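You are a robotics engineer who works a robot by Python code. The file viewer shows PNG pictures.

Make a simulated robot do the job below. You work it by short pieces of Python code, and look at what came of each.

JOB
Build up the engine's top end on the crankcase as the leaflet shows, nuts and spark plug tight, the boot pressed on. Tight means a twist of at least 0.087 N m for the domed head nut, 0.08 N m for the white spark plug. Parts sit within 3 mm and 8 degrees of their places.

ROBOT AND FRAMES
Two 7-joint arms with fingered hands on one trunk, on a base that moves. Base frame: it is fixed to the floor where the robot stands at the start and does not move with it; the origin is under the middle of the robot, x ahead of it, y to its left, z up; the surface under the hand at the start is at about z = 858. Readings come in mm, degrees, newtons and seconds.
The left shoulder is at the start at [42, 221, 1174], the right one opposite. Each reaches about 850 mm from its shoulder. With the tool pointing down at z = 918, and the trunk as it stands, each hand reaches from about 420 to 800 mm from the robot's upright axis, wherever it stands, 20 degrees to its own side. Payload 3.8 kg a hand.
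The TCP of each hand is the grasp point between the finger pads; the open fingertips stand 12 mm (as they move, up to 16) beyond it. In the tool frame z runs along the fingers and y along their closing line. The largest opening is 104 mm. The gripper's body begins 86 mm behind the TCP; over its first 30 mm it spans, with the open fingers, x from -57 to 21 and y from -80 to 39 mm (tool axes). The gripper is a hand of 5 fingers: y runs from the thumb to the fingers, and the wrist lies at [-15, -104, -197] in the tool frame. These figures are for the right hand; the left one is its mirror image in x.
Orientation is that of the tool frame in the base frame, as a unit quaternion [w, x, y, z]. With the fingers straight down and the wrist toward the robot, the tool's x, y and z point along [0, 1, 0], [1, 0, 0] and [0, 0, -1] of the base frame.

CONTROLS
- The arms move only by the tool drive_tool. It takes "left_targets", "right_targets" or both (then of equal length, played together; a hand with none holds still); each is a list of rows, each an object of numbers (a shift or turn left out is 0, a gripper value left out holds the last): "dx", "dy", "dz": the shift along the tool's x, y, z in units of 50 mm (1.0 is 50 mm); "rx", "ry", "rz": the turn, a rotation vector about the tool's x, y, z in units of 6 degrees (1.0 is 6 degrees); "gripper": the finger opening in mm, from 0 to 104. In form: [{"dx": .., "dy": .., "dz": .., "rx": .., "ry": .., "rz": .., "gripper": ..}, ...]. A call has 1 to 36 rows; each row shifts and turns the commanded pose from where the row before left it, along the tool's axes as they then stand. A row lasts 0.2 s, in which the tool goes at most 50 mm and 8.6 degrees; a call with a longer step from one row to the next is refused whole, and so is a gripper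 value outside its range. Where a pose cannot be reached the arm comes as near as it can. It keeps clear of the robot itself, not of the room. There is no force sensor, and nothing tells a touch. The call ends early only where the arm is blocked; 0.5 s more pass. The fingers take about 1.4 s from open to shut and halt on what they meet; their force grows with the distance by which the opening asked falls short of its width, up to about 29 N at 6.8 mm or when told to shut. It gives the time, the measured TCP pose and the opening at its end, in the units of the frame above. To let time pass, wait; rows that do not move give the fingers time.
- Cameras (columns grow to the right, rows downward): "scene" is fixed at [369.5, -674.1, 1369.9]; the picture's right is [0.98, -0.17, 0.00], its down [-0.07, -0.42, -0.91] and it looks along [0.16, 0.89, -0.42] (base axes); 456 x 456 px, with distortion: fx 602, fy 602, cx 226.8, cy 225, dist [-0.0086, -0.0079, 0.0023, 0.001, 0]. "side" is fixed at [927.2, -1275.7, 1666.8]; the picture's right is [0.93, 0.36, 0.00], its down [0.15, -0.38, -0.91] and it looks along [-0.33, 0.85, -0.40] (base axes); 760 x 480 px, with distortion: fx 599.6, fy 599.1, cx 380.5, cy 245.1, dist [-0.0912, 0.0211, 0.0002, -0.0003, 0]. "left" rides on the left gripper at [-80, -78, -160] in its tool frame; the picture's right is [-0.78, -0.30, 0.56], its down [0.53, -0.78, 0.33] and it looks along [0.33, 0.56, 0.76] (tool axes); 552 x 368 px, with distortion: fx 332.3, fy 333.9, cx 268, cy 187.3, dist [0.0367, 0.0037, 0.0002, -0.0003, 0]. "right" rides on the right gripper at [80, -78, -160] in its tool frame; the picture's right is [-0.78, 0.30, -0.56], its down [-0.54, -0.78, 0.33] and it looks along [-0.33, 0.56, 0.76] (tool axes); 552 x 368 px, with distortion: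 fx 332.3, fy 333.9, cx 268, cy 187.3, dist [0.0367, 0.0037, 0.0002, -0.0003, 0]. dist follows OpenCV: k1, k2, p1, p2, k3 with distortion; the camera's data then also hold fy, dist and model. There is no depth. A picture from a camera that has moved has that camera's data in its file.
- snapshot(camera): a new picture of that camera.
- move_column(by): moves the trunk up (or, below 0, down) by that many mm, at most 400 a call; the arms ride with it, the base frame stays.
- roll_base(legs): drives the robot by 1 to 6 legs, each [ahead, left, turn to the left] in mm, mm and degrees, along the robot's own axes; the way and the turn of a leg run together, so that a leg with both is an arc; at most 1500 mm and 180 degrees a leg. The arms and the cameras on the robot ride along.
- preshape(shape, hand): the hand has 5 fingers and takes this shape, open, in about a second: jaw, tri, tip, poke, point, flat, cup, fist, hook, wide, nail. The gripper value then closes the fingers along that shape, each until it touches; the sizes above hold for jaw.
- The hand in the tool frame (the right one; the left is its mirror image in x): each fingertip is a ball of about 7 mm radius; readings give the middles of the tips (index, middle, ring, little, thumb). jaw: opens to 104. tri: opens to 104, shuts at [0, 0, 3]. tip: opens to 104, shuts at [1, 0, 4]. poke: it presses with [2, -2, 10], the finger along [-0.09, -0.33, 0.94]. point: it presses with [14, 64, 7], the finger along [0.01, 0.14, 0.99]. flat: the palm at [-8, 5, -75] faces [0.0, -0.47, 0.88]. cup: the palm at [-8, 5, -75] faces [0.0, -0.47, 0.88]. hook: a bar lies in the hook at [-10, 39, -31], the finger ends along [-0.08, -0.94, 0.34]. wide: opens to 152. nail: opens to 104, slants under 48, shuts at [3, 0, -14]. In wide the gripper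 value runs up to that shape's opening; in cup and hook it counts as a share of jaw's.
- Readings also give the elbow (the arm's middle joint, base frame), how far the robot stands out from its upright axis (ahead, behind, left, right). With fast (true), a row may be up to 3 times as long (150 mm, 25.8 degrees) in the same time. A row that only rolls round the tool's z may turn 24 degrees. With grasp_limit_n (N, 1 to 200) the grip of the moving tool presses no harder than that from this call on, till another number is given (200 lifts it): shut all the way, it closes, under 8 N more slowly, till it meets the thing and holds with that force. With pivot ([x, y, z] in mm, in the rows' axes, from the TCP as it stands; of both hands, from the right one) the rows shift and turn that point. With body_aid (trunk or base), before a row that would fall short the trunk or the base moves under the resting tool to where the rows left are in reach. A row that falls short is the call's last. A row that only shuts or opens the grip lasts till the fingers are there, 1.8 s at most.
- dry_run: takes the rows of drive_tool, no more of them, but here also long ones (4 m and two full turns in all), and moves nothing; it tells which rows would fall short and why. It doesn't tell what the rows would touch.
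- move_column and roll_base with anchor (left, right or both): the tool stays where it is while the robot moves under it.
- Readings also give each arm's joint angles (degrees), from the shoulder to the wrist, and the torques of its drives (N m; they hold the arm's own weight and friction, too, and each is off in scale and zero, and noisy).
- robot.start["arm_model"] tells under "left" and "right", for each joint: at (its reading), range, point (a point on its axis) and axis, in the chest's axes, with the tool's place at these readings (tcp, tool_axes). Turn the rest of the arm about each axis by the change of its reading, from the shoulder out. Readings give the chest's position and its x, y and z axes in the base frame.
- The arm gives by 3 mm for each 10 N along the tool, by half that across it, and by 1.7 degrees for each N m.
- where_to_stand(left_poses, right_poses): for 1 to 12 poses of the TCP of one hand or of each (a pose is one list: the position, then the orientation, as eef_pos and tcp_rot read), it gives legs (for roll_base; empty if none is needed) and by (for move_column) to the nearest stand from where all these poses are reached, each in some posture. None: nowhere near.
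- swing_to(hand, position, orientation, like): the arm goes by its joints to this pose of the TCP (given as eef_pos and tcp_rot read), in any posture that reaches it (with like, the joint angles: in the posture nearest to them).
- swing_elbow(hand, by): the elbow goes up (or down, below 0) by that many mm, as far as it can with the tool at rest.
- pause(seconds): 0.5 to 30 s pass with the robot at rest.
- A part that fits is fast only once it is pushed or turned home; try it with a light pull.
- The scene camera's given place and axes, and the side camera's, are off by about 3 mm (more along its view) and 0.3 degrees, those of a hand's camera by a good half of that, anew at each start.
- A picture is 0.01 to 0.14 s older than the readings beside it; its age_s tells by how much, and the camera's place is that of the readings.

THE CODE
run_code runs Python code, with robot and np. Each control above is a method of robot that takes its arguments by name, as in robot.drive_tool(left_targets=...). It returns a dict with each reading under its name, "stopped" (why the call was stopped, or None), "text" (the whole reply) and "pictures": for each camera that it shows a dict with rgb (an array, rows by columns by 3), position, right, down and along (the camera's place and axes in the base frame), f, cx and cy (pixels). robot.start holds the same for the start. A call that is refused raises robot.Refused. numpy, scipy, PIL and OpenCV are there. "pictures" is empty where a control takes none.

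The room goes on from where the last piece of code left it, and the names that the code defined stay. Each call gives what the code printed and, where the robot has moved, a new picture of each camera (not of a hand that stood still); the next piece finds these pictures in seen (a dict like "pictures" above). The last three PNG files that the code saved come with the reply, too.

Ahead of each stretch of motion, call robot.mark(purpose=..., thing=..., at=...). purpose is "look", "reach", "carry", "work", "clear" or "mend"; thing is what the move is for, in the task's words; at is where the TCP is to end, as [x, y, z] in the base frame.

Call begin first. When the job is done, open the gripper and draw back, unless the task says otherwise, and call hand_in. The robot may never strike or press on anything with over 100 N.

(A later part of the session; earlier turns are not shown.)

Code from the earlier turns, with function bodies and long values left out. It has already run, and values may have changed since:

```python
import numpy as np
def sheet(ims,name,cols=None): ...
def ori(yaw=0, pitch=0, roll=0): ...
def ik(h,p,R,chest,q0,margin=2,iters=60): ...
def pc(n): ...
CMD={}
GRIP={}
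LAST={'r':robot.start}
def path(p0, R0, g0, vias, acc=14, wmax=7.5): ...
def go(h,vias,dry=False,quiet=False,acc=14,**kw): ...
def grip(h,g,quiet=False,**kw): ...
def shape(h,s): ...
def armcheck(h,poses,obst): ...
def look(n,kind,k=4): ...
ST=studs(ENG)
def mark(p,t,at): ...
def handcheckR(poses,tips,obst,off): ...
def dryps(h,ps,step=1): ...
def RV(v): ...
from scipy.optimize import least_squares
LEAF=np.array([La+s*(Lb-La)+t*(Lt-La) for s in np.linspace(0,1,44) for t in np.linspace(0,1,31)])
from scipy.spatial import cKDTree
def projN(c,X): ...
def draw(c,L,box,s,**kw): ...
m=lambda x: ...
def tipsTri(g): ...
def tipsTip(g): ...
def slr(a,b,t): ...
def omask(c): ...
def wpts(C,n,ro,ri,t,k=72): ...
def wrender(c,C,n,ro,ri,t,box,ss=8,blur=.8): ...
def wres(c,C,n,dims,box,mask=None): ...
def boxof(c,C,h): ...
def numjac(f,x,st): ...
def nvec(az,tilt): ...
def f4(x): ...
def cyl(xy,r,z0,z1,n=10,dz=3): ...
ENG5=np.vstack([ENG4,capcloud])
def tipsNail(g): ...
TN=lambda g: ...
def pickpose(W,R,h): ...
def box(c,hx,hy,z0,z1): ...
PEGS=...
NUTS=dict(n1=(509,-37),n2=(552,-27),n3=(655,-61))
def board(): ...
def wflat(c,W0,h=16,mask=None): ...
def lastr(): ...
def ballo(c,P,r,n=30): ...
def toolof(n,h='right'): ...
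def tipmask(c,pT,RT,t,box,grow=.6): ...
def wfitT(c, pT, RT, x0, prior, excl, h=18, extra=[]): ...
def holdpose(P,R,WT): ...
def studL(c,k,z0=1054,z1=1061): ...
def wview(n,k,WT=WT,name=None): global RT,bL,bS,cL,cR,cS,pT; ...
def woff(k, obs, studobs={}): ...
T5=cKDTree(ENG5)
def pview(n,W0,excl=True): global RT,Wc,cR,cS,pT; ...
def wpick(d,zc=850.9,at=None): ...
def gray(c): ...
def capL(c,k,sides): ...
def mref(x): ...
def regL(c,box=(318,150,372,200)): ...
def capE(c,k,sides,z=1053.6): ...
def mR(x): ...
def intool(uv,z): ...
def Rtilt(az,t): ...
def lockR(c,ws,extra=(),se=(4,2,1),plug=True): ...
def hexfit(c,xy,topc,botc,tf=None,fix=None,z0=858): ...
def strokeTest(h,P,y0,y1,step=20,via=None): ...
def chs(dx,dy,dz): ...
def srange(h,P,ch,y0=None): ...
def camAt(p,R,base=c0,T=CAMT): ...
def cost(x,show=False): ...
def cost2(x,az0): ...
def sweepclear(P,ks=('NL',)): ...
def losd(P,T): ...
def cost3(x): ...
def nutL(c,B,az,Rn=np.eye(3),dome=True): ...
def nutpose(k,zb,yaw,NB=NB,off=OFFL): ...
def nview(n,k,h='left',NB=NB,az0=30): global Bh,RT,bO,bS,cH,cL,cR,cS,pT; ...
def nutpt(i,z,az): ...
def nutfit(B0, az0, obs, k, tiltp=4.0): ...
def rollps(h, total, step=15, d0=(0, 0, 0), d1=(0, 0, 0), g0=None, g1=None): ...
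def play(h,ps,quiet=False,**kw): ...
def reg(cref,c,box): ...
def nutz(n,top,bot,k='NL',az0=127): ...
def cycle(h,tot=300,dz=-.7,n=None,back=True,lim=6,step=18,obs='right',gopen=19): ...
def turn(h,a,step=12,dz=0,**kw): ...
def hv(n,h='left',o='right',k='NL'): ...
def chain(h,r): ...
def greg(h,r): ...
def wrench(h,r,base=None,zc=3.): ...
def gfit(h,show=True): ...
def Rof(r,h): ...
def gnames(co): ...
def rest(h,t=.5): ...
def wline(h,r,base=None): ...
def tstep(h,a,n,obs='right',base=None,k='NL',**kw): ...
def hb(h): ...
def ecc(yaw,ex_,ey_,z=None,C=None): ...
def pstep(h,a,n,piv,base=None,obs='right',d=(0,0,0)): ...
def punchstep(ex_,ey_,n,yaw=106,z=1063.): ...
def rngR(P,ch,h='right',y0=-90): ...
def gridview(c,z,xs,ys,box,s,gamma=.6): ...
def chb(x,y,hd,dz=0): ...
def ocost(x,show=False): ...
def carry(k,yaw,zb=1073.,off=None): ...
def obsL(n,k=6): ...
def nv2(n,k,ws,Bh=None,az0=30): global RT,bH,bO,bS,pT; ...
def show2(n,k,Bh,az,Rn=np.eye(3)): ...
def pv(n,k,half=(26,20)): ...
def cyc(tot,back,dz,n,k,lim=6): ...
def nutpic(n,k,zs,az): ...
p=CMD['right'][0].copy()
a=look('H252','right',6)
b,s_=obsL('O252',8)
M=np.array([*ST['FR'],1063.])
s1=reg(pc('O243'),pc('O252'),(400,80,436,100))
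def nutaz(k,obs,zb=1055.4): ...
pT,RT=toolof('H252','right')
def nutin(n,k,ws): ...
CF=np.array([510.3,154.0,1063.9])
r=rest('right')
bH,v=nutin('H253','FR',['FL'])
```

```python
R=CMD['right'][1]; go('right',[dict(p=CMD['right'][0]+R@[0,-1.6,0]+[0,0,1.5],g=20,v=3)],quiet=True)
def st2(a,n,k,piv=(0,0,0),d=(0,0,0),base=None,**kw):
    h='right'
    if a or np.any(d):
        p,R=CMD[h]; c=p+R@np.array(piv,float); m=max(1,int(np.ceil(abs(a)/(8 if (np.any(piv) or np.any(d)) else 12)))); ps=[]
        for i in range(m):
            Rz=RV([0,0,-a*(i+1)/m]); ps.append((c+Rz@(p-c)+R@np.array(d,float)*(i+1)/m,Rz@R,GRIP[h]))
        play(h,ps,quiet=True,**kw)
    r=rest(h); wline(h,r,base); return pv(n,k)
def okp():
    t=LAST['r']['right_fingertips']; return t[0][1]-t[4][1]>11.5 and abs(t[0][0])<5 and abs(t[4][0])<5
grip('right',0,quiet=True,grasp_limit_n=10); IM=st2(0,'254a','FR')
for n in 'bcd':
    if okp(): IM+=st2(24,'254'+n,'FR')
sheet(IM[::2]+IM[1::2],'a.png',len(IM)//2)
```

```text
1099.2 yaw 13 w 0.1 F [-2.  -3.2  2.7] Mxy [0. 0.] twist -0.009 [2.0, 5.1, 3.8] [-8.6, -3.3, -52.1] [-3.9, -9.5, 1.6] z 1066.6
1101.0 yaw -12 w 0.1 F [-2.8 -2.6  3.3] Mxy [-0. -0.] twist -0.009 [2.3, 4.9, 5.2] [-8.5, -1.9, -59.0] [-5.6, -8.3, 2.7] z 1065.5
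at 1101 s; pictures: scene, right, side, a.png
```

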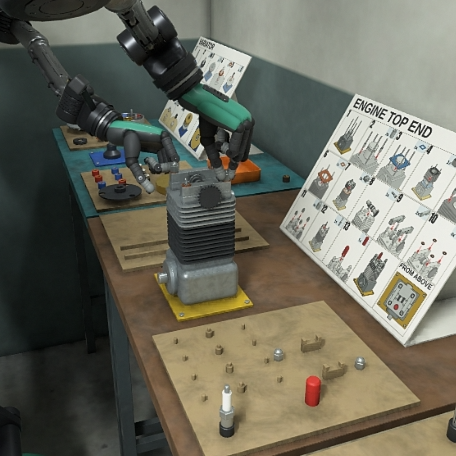

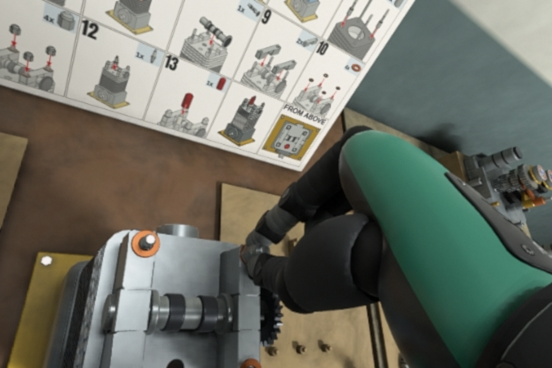

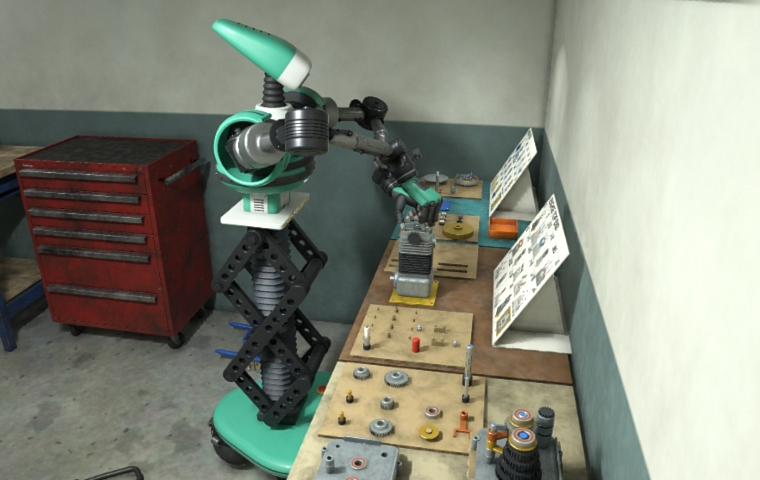

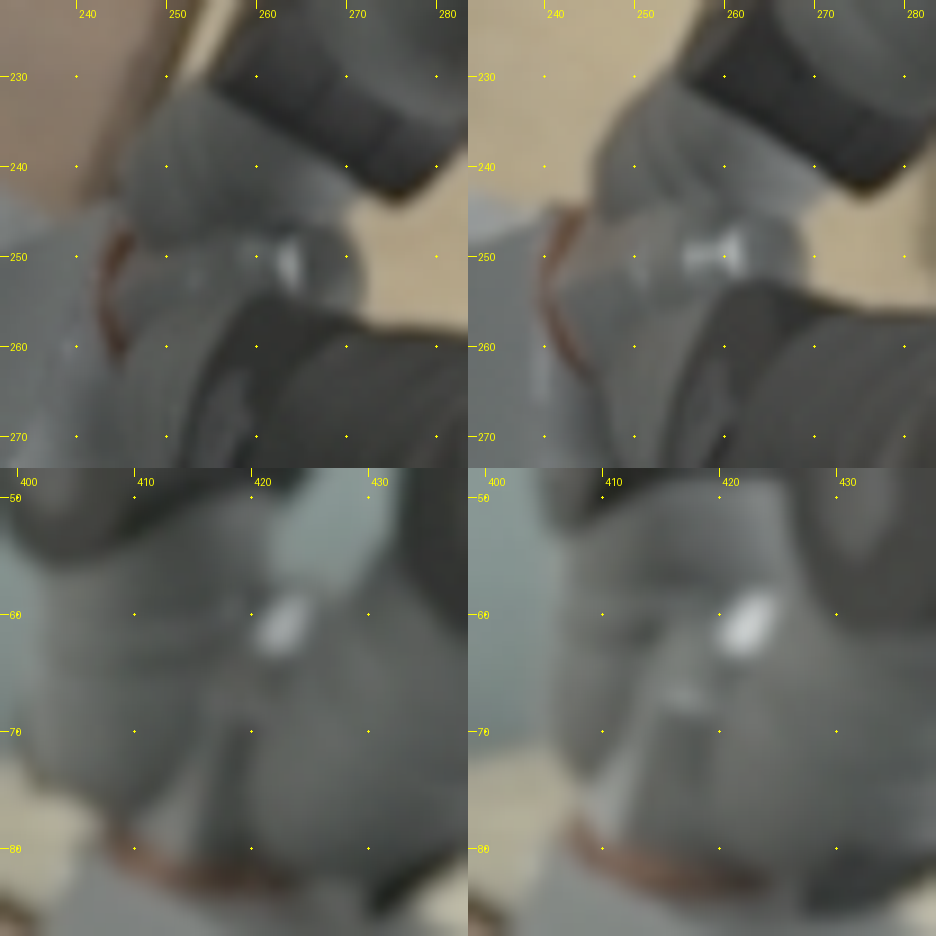

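```python
grip('right',20,quiet=True,grasp_limit_n=200)
r=play('right',rollps('right',-31,12),quiet=True); r=rest('right'); dB=wline('right',r)
bH,v=nutin('H255','FR',['FL'])
b,s_=obsL('O255',6); M=np.array([*ST['FR'],1063.])
sheet([draw(bH,[],(232,222,284,274),11,gamma=.6),draw(bH,nutL(bH,np.array([*ST['FR'],1055.4]),49),(232,222,284,274),11,gamma=.6),draw(b,[],tuple(boxof(b,M,20)),14,gamma=.6)],'a.png',3)
```

```text
1105.0 yaw 19 w 19.4 F [0.1 0.5 1.5] Mxy [-0. -0.] twist -0.007 [0.9, 17.2, 5.0] [-8.6, -2.9, -47.2] [-0.3, -18.1, 2.9] z 1065.8
fit [-0.51  0.17 -0.97 -0.03  0.01  0.08] sd [0.48 0.48 0.79 0.12 0.12 0.14]
 line res [-0.38, -0.29]
stud in tool [ 1.  -0.6] tcp z 1064.7 off [ 2.7  1.2 -0.7]
at 1106 s; pictures: scene, right, side, a.png
```

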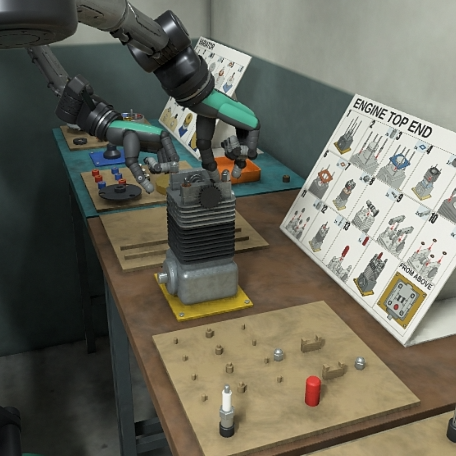

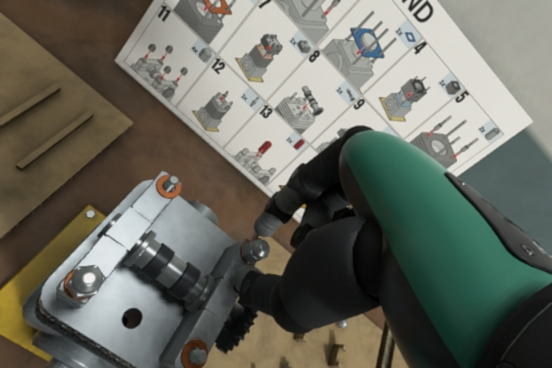

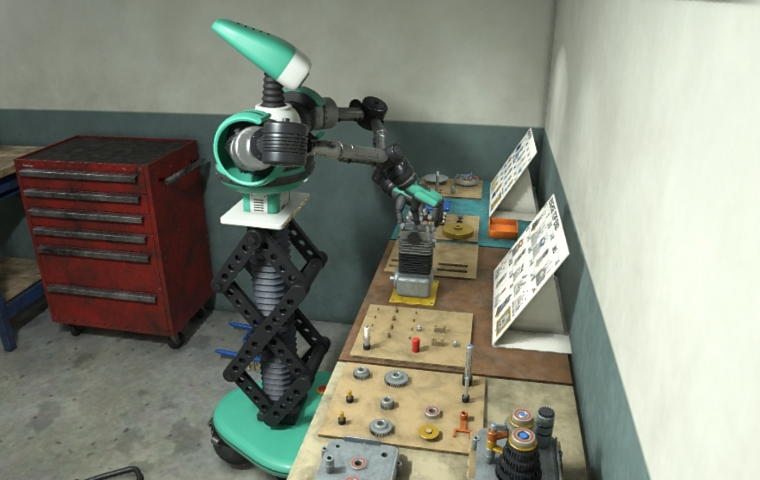

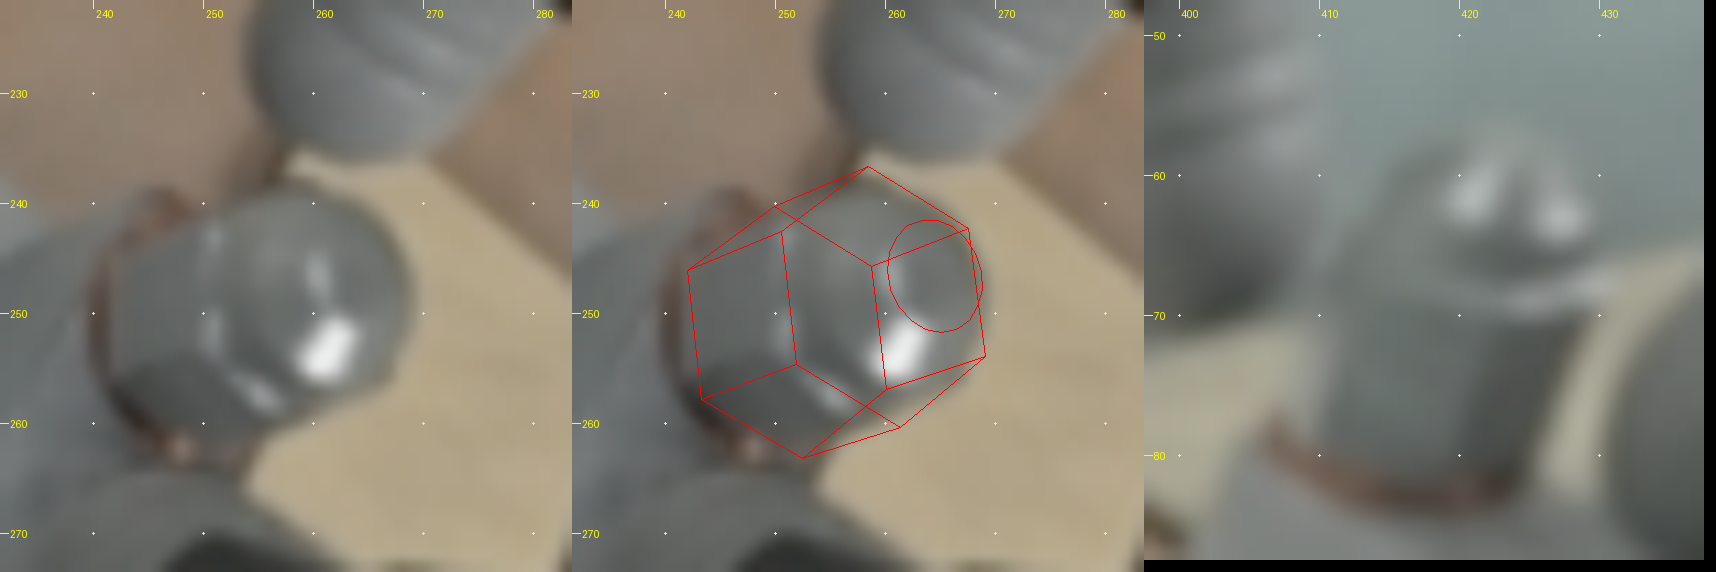

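```python
mark('work','domed head nut',CMD['right'][0])
grip('right',8,quiet=True); IM=st2(0,'256a','FR',base=dB)
for n in 'bcd':
    if okp(): IM+=st2(24,'256'+n,'FR',base=dB,d=(.5,0,-.3) if n=='b' else (0,0,0))
sheet(IM[::2]+IM[1::2],'a.png',len(IM)//2)
```

```text
1107.1 yaw 19 w 6.4 F [-0.4 -2.6 -1.5] Mxy [0.01 0.  ] twist -0.055 [0.6, 7.8, 4.4] [-9.6, -3.0, -54.7] [-0.1, -10.2, 1.9] z 1064.6
1108.9 yaw -5 w 6.0 F [-1.  -2.2  1.1] Mxy [0. 0.] twist 0.025 [1.0, 9.1, 4.5] [-8.9, -3.4, -51.3] [0.3, -10.5, 2.4] z 1064.5
1110.6 yaw -29 w 4.8 F [-1.6 -2.3  0.1] Mxy [0. 0.] twist -0.039 [0.9, 10.5, 5.3] [-9.1, -3.2, -48.1] [0.0, -10.4, 3.3] z 1063.6
1112.2 yaw -52 w 4.7 F [ 0.2 -1.8 -0.2] Mxy [ 0.01 -0.  ] twist -0.027 [1.4, 9.8, 5.0] [-9.1, -3.2, -48.1] [0.5, -11.2, 2.5] z 1063.8
at 1112 s; pictures: scene, right, side, a.png
```

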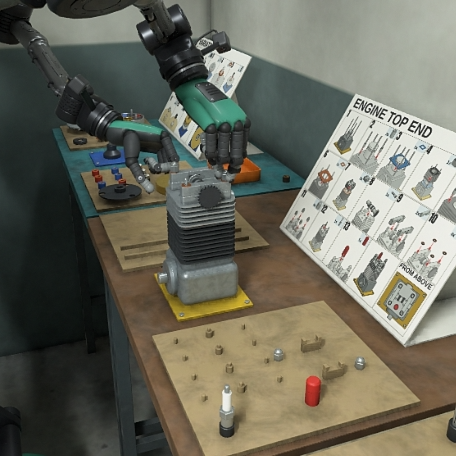

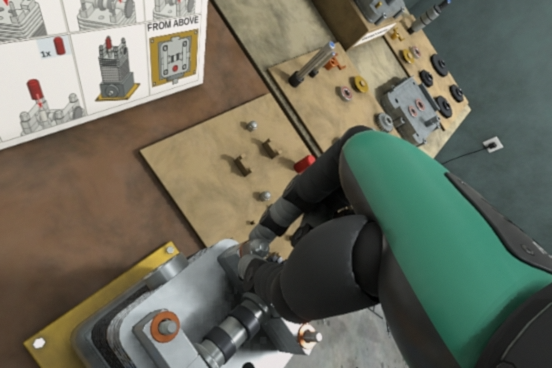

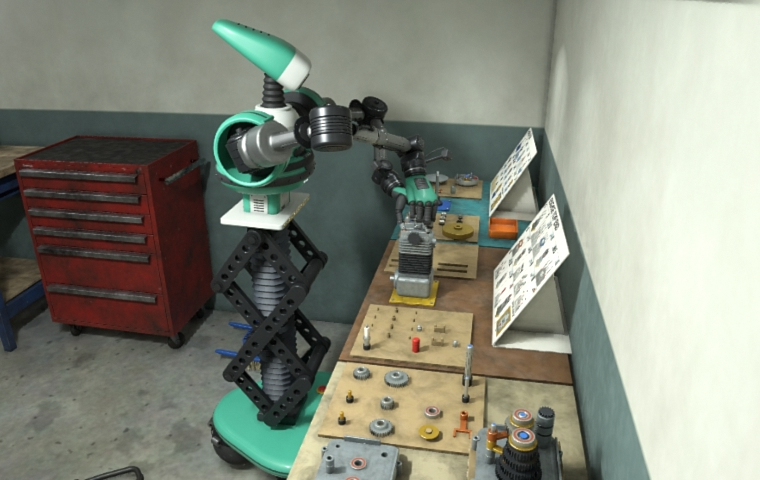

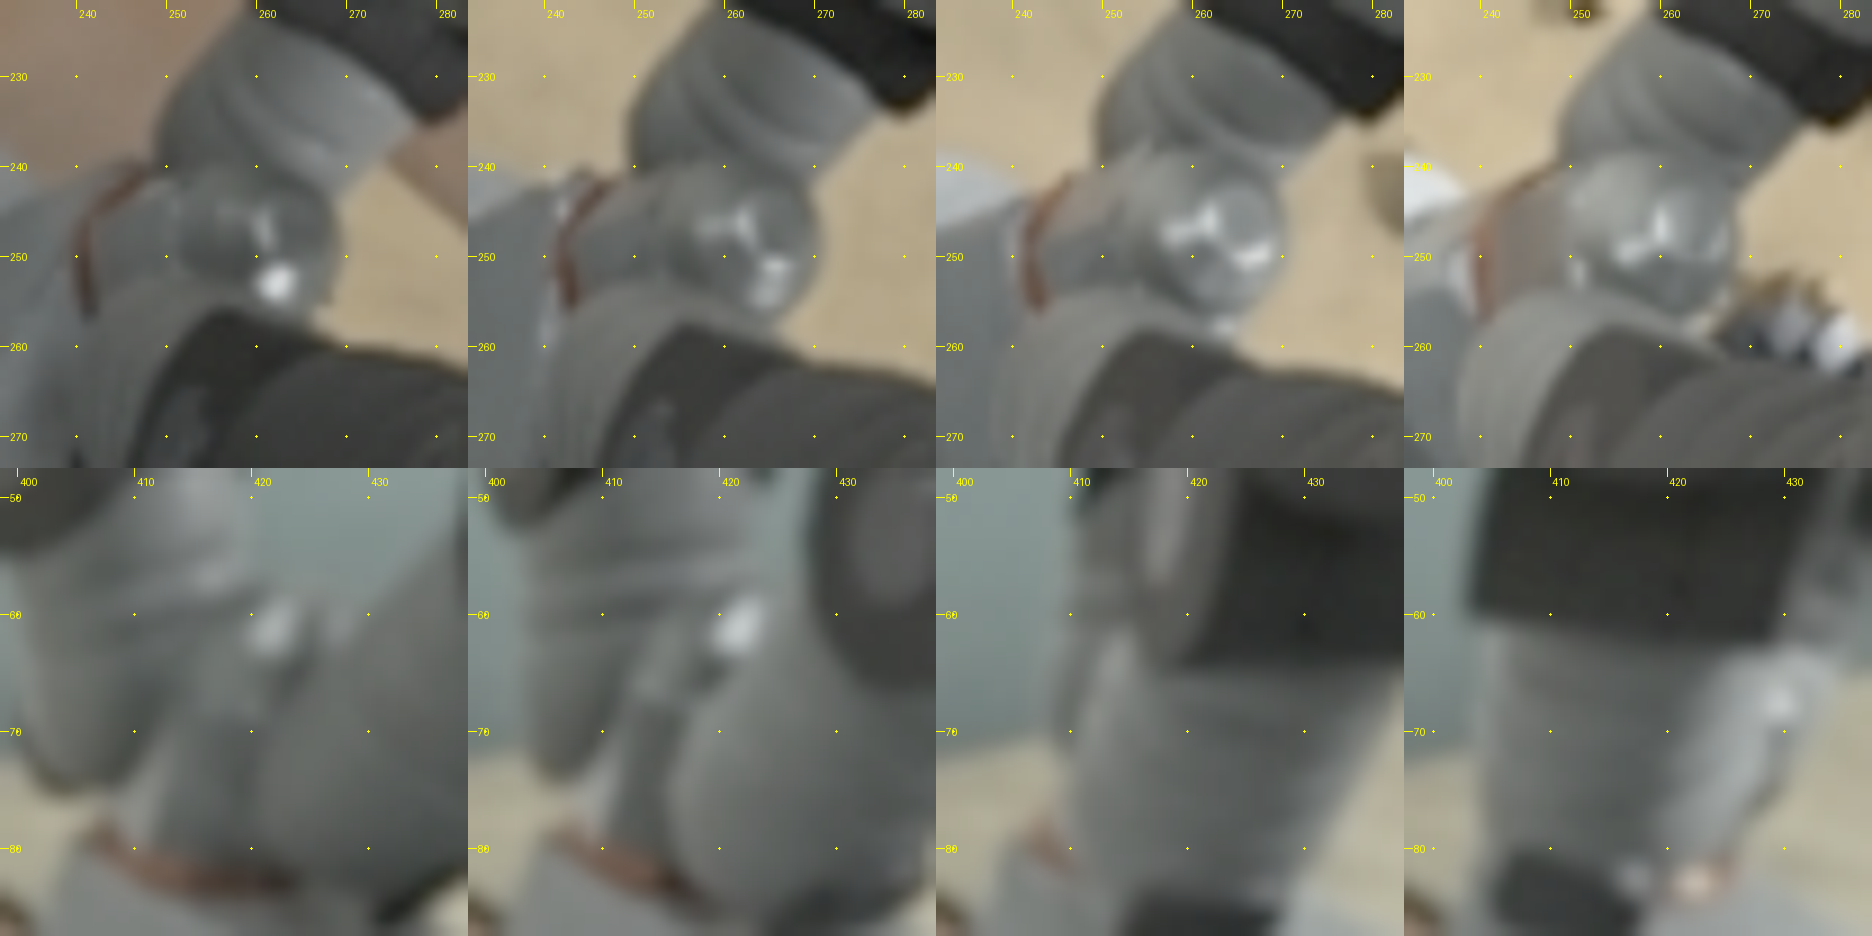

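```python
from PIL import Image
def enh(c,box,s,lo=1,hi=99):
    c2=dict(c); x0,y0,x1,y1=[int(v) for v in box]; g=c['rgb'].astype(float); sub=g[y0:y1,x0:x1]; a,b=np.percentile(sub,lo),np.percentile(sub,hi); c2['rgb']=np.clip((g-a)/(b-a)*255,0,255).astype(np.uint8); return c2
box=(236,234,272,264); IM=[]
look('H256e','right',14)
for n in ['H255','H256a','H256b','H256c','H256e']:
    IM.append(draw(enh(pc(n),(240,238,258,258),1,1,97),[],box,16,gamma=.9))
sheet(IM,'a.png',3)
```

```text
at 1112 s; pictures: a.png
```

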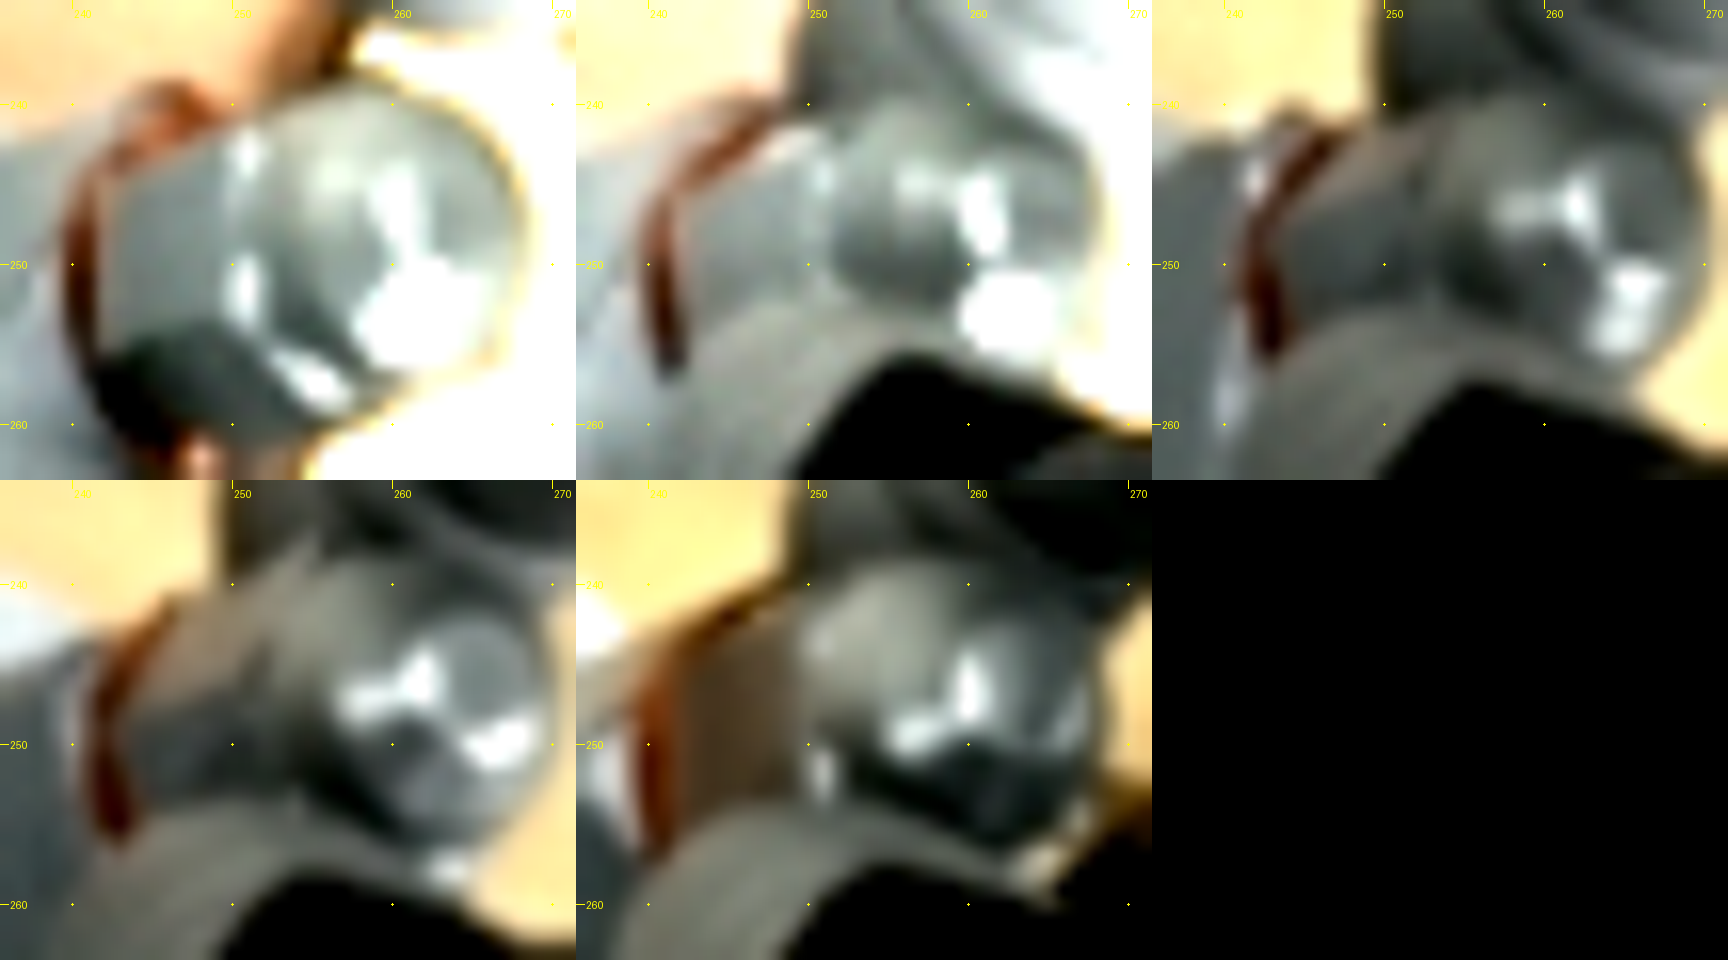

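```python
def pv(n,k):
    a=look('H%s'%n,'right',6); b,_=obsL('O%s'%n,4); M=np.array([*ST[k],1063.])
    return [draw(enh(a,(240,238,262,258),1,1,99),[],(234,228,278,268),10.6,gamma=.85),draw(b,[],tuple(boxof(b,M,20)),11.7,gamma=.6)]
grip('right',4.5,quiet=True,grasp_limit_n=22); IM=st2(0,'257a','FR',base=dB)
for n in 'bcd':
    if okp(): IM+=st2(14,'257'+n,'FR',base=dB)
sheet(IM[::2]+IM[1::2],'a.png',len(IM)//2)
```

```text
1113.7 yaw -52 w 5.1 F [ 0.3 -1.7 -1.3] Mxy [ 0. -0.] twist 0.01 [0.9, 7.0, 4.7] [-9.3, -2.4, -50.4] [1.0, -8.1, 1.6] z 1062.8
1115.1 yaw -67 w 5.2 F [ 0.4 -1.  -1.6] Mxy [0.01 0.  ] twist 0.033 [1.2, 6.8, 3.8] [-7.9, -3.2, -52.3] [-0.4, -8.6, 2.5] z 1063.1
1116.6 yaw -81 w 5.3 F [-1.7 -1.8 -2. ] Mxy [ 0.01 -0.  ] twist -0.005 [1.1, 8.9, 3.8] [-9.3, -3.3, -53.3] [-0.3, -9.9, 3.1] z 1064.2
1117.8 yaw -95 w 5.3 F [-0.6 -1.1 -1.1] Mxy [ 0.01 -0.01] twist -0.02 [1.1, 8.9, 3.8] [-9.3, -3.3, -53.3] [-0.6, -10.7, 2.2] z 1065.5
at 1118 s; pictures: scene, right, side, a.png
```

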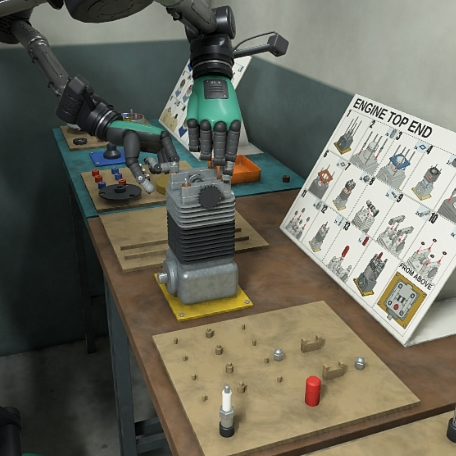

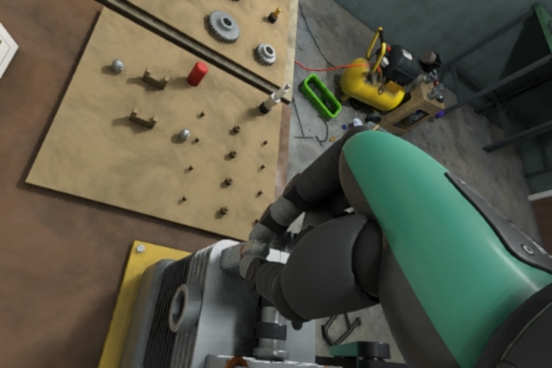

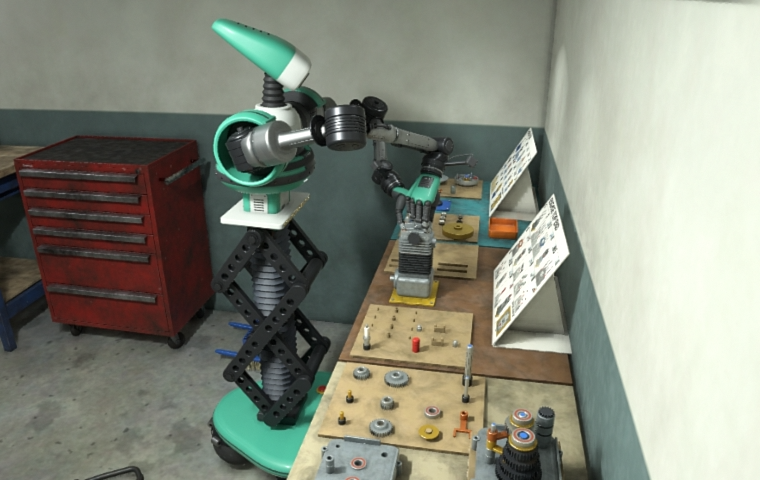

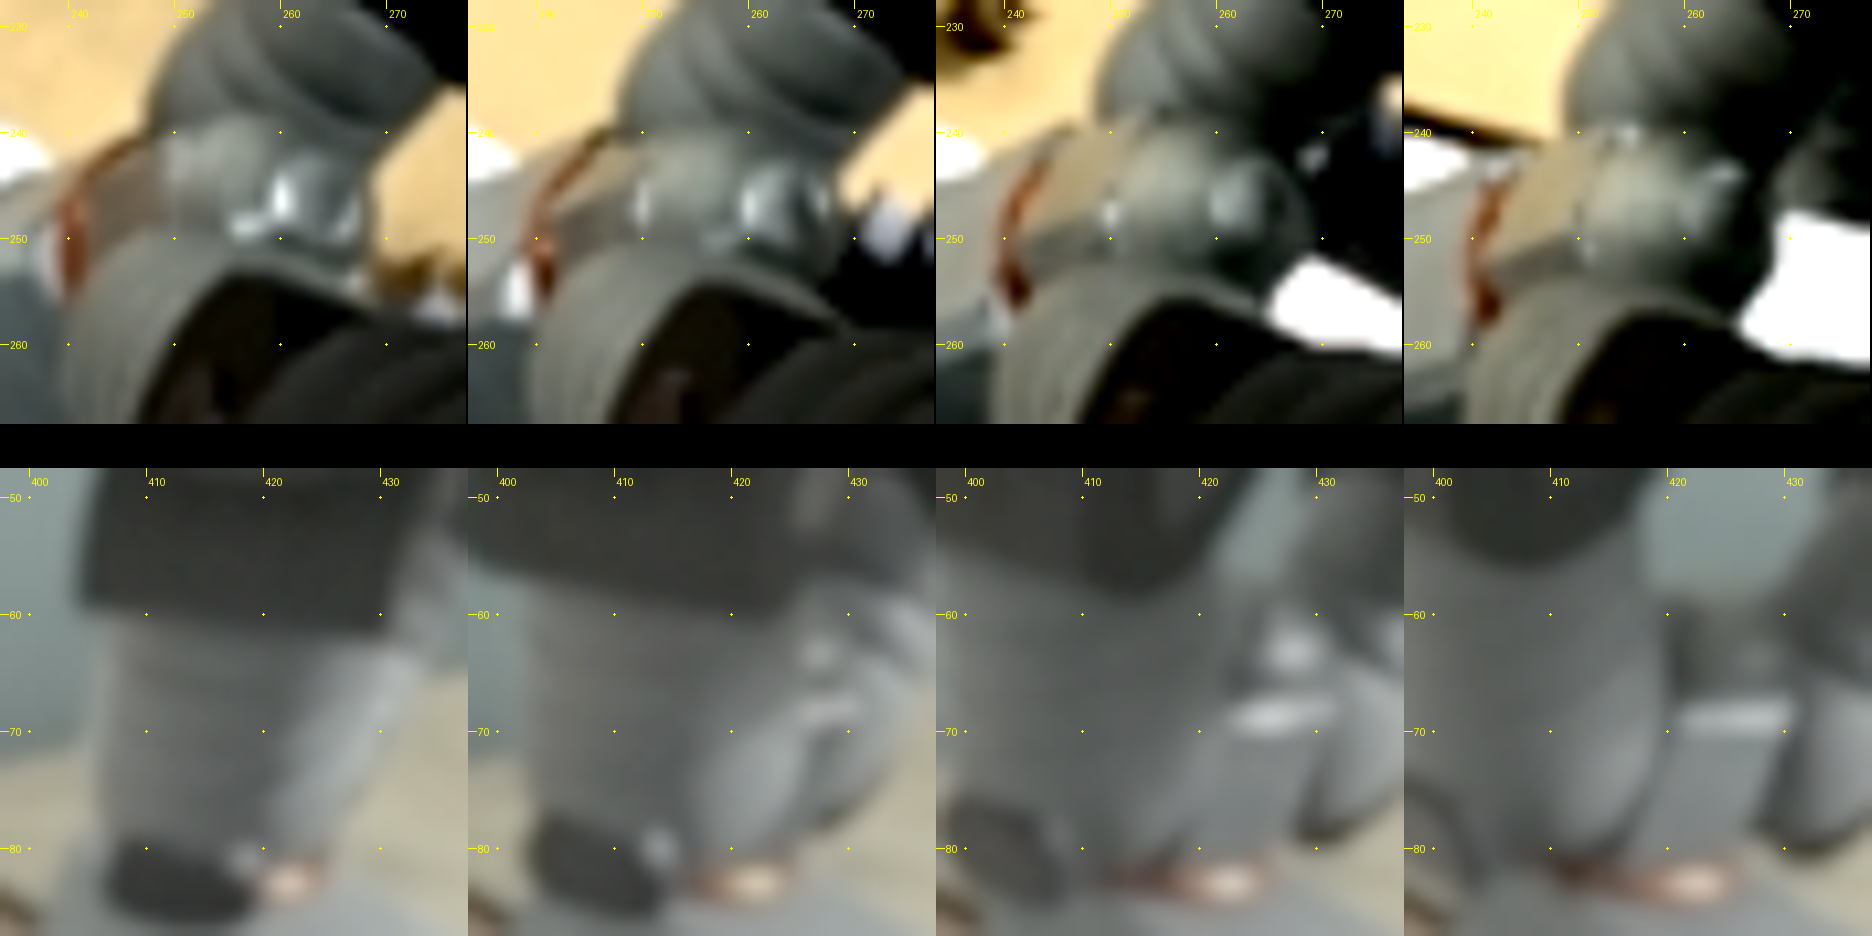

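```python
IM=st2(17,'258a','FR',base=dB)
grip('right',0,quiet=True,grasp_limit_n=24); IM+=st2(0,'258b','FR',base=dB)
for n in 'cd':
    if okp(): IM+=st2(14,'258'+n,'FR',base=dB)
sheet(IM[::2]+IM[1::2],'a.png',len(IM)//2)
```

```text
1119.3 yaw -111 w 6.7 F [ 0.6 -1.9 -1.1] Mxy [ 0. -0.] twist 0.0 [1.2, 7.7, 3.9] [-9.4, -3.8, -51.5] [-0.4, -9.4, 1.8] z 1064.4
1120.7 yaw -112 w 1.2 F [-2.4 -3.4 -0.8] Mxy [ 0. -0.] twist 0.018 [1.7, 5.1, 2.8] [-9.1, -1.7, -58.6] [-5.0, -5.8, 0.4] z 1065.0
at 1121 s; pictures: scene, right, side, a.png
```

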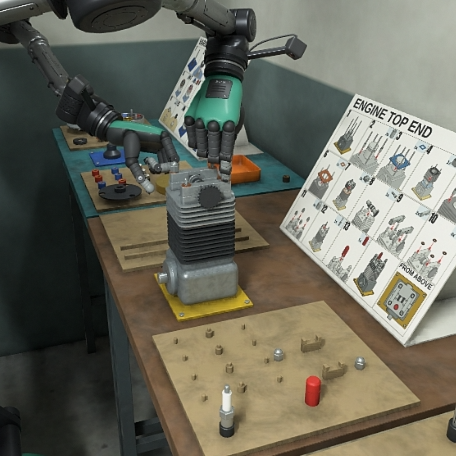

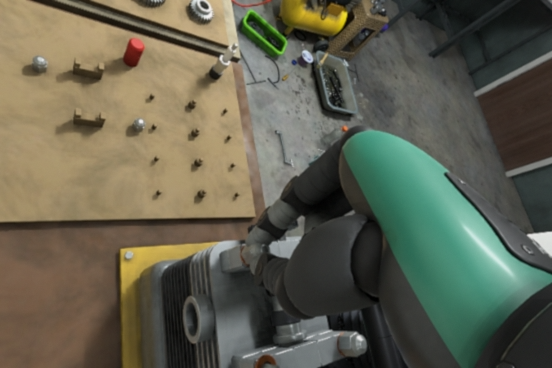

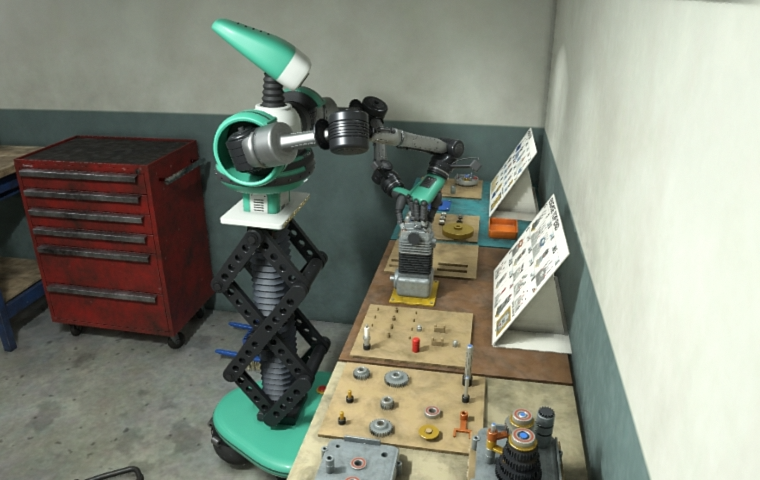

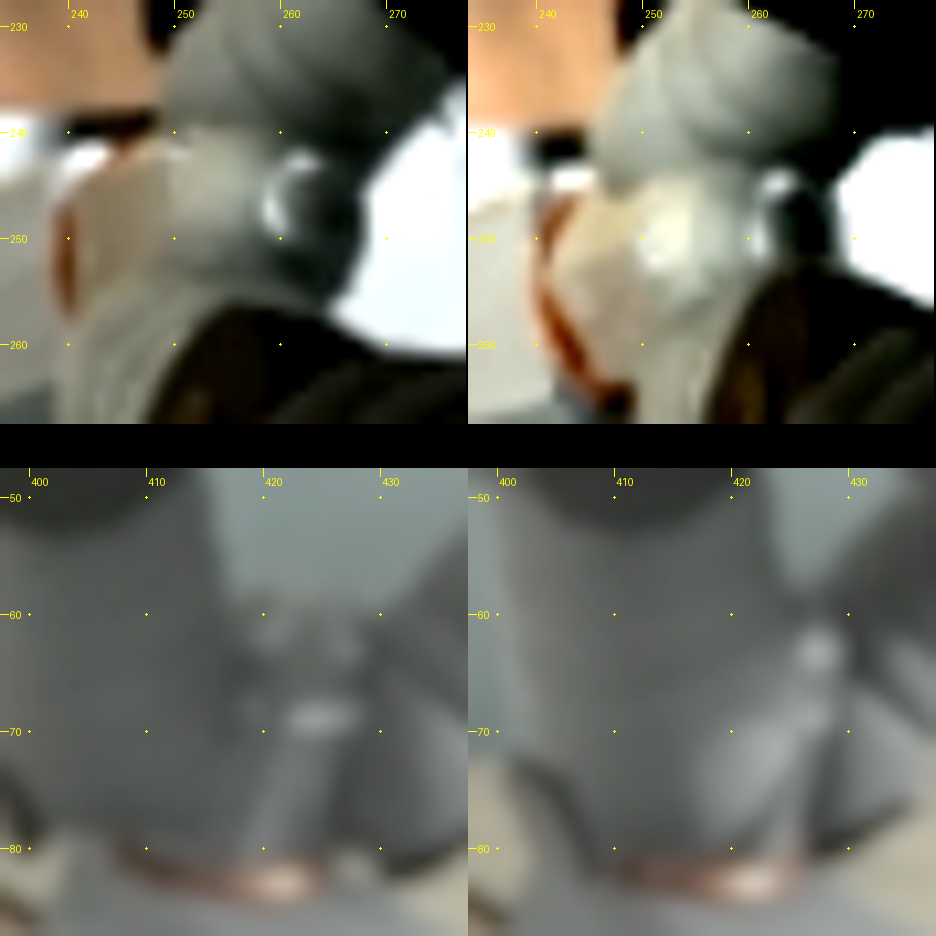

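```python
ENG6=np.vstack([ENG5,cyl(ST['NL'],7,1055,1070),cyl(ST['FR'],7,1055,1070)])
NUTS.pop('n2',None); OB=board(); N2=np.array([552.7,-26.2,858.])
near=PEGS[np.hypot(PEGS[:,0]-552.7,PEGS[:,1]+26.2)<45]; 
from scipy.cluster.hierarchy import fclusterdata
lab=fclusterdata(near[:,:2],6,criterion='distance'); print([(near[lab==l][:,:2].mean(0).round().tolist(),near[lab==l][:,2].max()) for l in set(lab)])
chN=(np.array(LAST['r']['chest position']),np.array(LAST['r']['chest axes']).T)
for y in (35,25,10,-9.4,-25,-40,-55,-69.4):
    R=ori(y,0); p=N2+[0,0,12]-R@[0,.9,0]; q,e=ik('right',p,R,chN,np.array([90.1,79.6,-122.8,105.2,-108.5,19.6,-168.8]),2,200)
    print(y,[handcheckR([(p,R,0)],tipsTri(g),OB,np.zeros(3))[0] for g in(16,24)],'engine',handcheckR([(p,R,0)],tipsTri(20),ENG6,np.zeros(3))[:3],'cam',round(cKDTree(ENG6).query(p+R@[80,-78,-160])[0]) if 'cKDTree' in globals() else round(T5.query(p+R@[80,-78,-160])[0]),'wrist',round(T5.query(p+R@[-15,-104,-197])[0]),q.round(),round(e,1))
```

```text
[([590.0, -15.0], np.float64(878.0)), ([543.0, -70.0], np.float64(866.0)), ([527.0, 9.0], np.float64(866.0)), ([535.0, -30.0], np.float64(866.0))]
35 [np.float64(-3.8), np.float64(-4.3)] engine (np.float64(119.6), 0, 1) cam 134 wrist 226 [ 101.   67. -137.   96.  -98.   14. -170.] 0.3
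25 [np.float64(-6.4), np.float64(-5.7)] engine (np.float64(124.3), 0, 1) cam 114 wrist 212 [  87.   72. -119.   99. -123.   23. -143.] 0.0
10 [np.float64(-7.3), np.float64(-7.3)] engine (np.float64(131.9), 0, 2) cam 87 wrist 187 [  82.   71. -114.  103. -141.   34. -115.] 0.1
-9.4 [np.float64(-4.3), np.float64(-3.6)] engine (np.float64(125.6), 0, 20) cam 64 wrist 153 [  80.   68. -110.  105. -148.   51.  -92.] 0.0
-25 [np.float64(0.1), np.float64(1.7)] engine (np.float64(116.8), 0, 20) cam 55 wrist 124 [  78.   64. -108.  104. -147.   63.  -79.] 0.0
-40 [np.float64(4.3), np.float64(6.2)] engine (np.float64(110.0), 0, 20) cam 62 wrist 99 [  77.   59. -106.  101. -143.   74.  -68.] 0.0
-55 [np.float64(8.3), np.float64(8.9)] engine (np.float64(105.3), 0, 15) cam 78 wrist 78 [  76.   54. -103.   97. -138.   83.  -57.] 0.2
-69.4 [np.float64(9.4), np.float64(11.5)] engine (np.float64(103.1), 0, 20) cam 102 wrist 66 [  74.   50. -101.   91. -132.   90.  -49.] 0.0
at 1121 s; pictures: none, as the robot has not moved
```

```python
p=CMD['right'][0].copy(); R=ori(-62,0); offR=np.array([1.3,2.6,-.7]); tg=N2+[0,0,12]-R@[0,.9,0]
vi=[dict(p=p+[0,0,32],g=24,v=14),dict(p=np.array([548,20,1085.]),R=ori(-75,0),v=36),dict(p=np.array([555,-42,1000.]),R=R,v=36),dict(p=tg-offR+[0,-5,52],v=20)]
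ps=path(*CMD['right'],24,vi); print(len(ps),handcheckR(ps[3:],tipsTip(24),np.vstack([ENG6,LEAF,OB]),offR), min(round(T5.query(q[0]+q[1]@[-15,-104,-197])[0]) for q in ps), min(round(T5.query(q[0]+q[1]@[80,-78,-160])[0]) for q in ps),dryps('right',ps)[:120])
print(armcheck('right',ps,ENG6))
```

```text
16 (np.float64(14.0), 0, 19, array([ 516.,  152., 1070.])) 100 105 every row is in reach
right fingertips at the last pose, as now bent (base frame): [[557.0, -33.0, 917.0], [544.0, -32.0
{'fore': 54, 'wrist': 57, 'cam': 75, 'upper': 278} q [ 107.   48. -136.  100. -117.   77.  -47.] e 0.2
None
at 1121 s; pictures: scene, side
```

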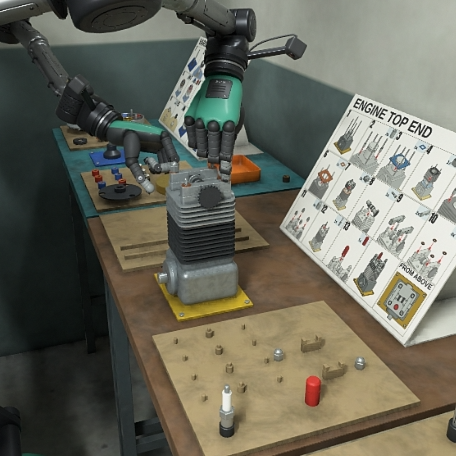

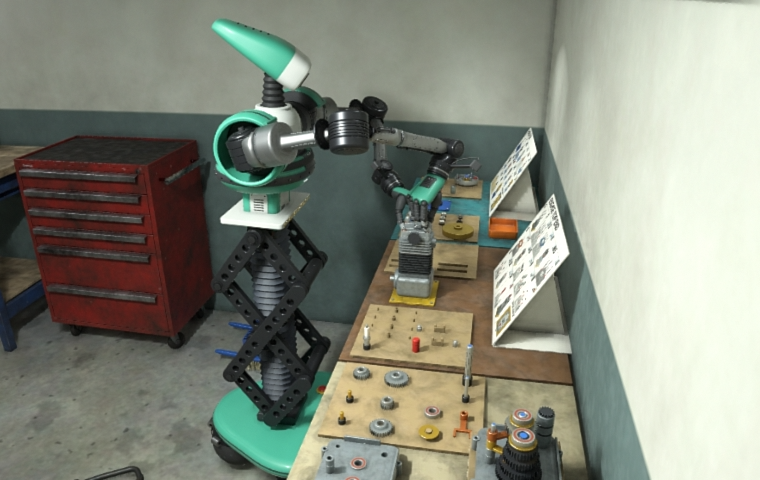

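```python
mark('clear','domed head nut',p+[0,0,32]); grip('right',22,quiet=True,grasp_limit_n=6)
mark('reach','domed head nut',tg)
r=go('right',vi)
shape('right','tri')
cR=look('R259','right',6); pT,RT=toolof('R259','right'); offR=pT-CMD['right'][0]; print('off',offR.round(1))
b,s_=obsL('O259',8); M=np.array([*ST['FR'],1063.])
sheet([draw(cR,nutL(cR,N2,20.6),tuple(boxof(cR,N2,30)),10,gamma=.7),draw(b,[],tuple(boxof(b,M,20)),14,gamma=.6)],'a.png',2)
```

```text
right t 1126.0 cmd [550.98 -33.01 922.7 ] read-cmd [ 1.22  3.21 -1.2 ] rot [ 0.08 -0.33  0.24] ypr [-61.76  -0.08   0.33] w 27.2 stop None
   q [98.7, 51.9, -124.7, 100.0, -122.8, 82.2, -49.2] tq [12.39, -1.99, 4.85, -1.2, -0.45, 0.54, -0.1] chest [-7.4, 208.4, 1275.8]
   tips [[0.3, 20.3, 4.6], [-7.6, -3.7, -47.0], [-25.1, -6.9, -55.4], [-35.3, -7.5, -62.5], [0.1, -19.6, 1.7]]
right t 1126.9 cmd [550.98 -33.01 922.7 ] read-cmd [ 1.22  3.11 -0.9 ] rot [ 0.08 -0.33  0.24] ypr [-61.76  -0.08   0.33] w 97.5 stop None
   q [98.8, 51.9, -124.7, 100.1, -122.8, 82.2, -49.2] tq [12.15, -2.06, 4.95, -1.21, -0.55, 0.57, -0.09] chest [-7.4, 208.4, 1275.8]
   tips [[6.4, 55.5, 3.9], [-9.0, 56.0, 4.6], [-25.1, -6.9, -55.4], [-35.3, -7.5, -62.5], [0.2, -58.0, 1.3]]
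off [1.8 0.3 0.1]
at 1129 s; pictures: scene, right, side, a.png
```

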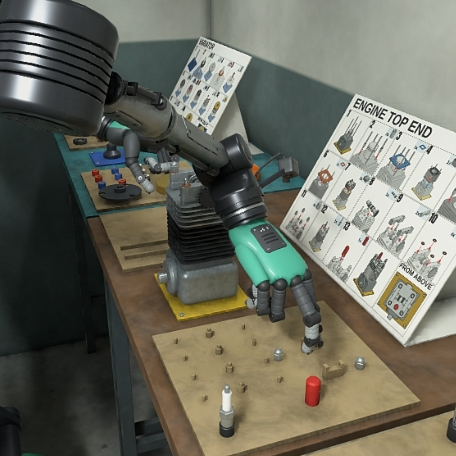

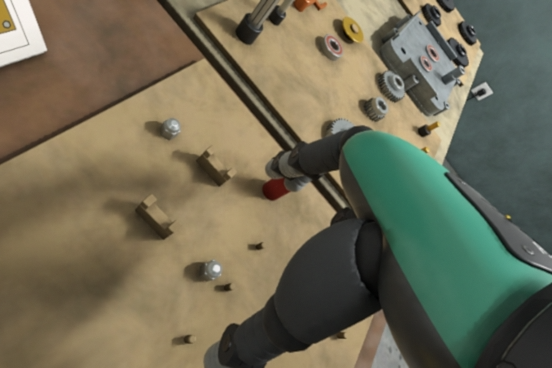

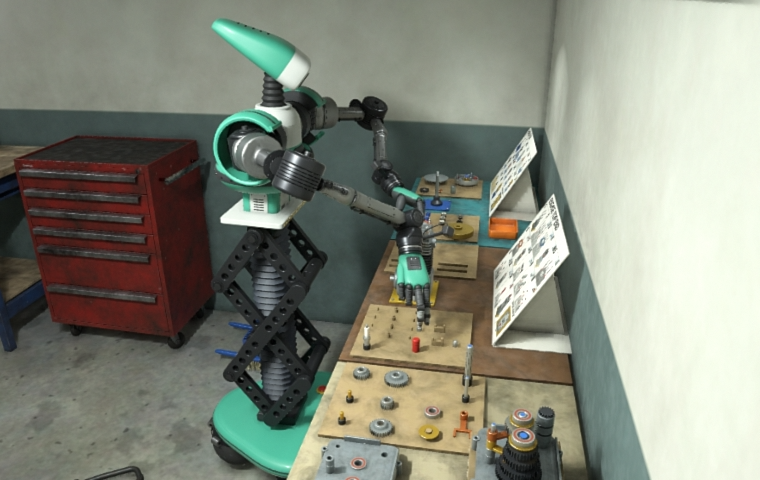

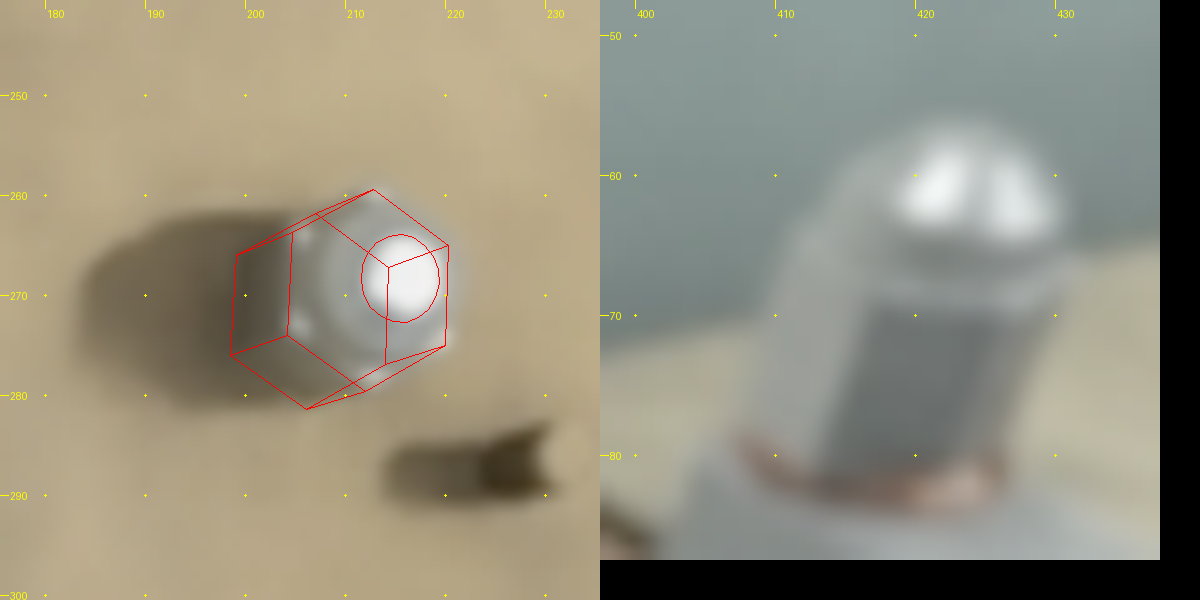

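```python
offR=np.array([1.4,1.2,0.]); R=ori(-66,0); tg=N2+[0,0,11.8]-R@[0,.9,0]
vi=[dict(p=tg-offR+[0,0,34],R=R,g=30,v=6),dict(p=tg-offR+[0,0,2.5],g=20,v=7)]
ps=path(*CMD['right'],GRIP['right'],vi); ck=min(handcheckR([q],tipsTri(q[2]+20),OB,offR)[0] for q in ps[2:]); print(len(ps),ck); armcheck('right',ps,ENG6)
if ck>2:
    r=go('right',vi); wline('right',r)
    cR=look('R260','right',5); pT,RT=toolof('R260','right'); print('nut in tool',(RT.T@(N2-pT)).round(1),pT)
    sheet([draw(cR,[],(225,215,295,285),9,gamma=.7),draw(cR,nutL(cR,N2,20.6),(225,215,295,285),9,gamma=.7)],'a.png',2)
```

```text
8 6.8
{'fore': 24, 'wrist': 27, 'cam': 66, 'upper': 308} q [  92.   46. -125.   92. -122.   80.  -44.] e 0.1
right t 1133.1 cmd [550.93 -26.58 872.3 ] read-cmd [ 2.97  3.68 -4.4 ] rot [ 0.07 -0.34  0.37] ypr [-65.63  -0.07   0.34] w 18.5 stop None
   q [91.2, 45.8, -124.4, 92.2, -122.9, 79.5, -43.7] tq [11.89, -1.24, 3.69, -0.47, -0.22, 0.27, -0.1] chest [-7.7, 208.4, 1275.8]
   tips [[9.2, 14.1, 4.4], [-8.7, 13.9, 2.7], [-24.8, -7.2, -57.5], [-36.1, -7.9, -64.4], [1.2, -12.0, 0.6]]
1133.1 yaw -66 w 18.5 F [-0.1 -0.7  2.2] Mxy [-0.    0.01] twist 0.002 [9.2, 14.1, 4.4] [-8.7, 13.9, 2.7] [1.2, -12.0, 0.6] z 867.9
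nut in tool [-2.3  1.7 12.5] [554.06 -23.68 870.55]
at 1133 s; pictures: scene, right, side, a.png
```

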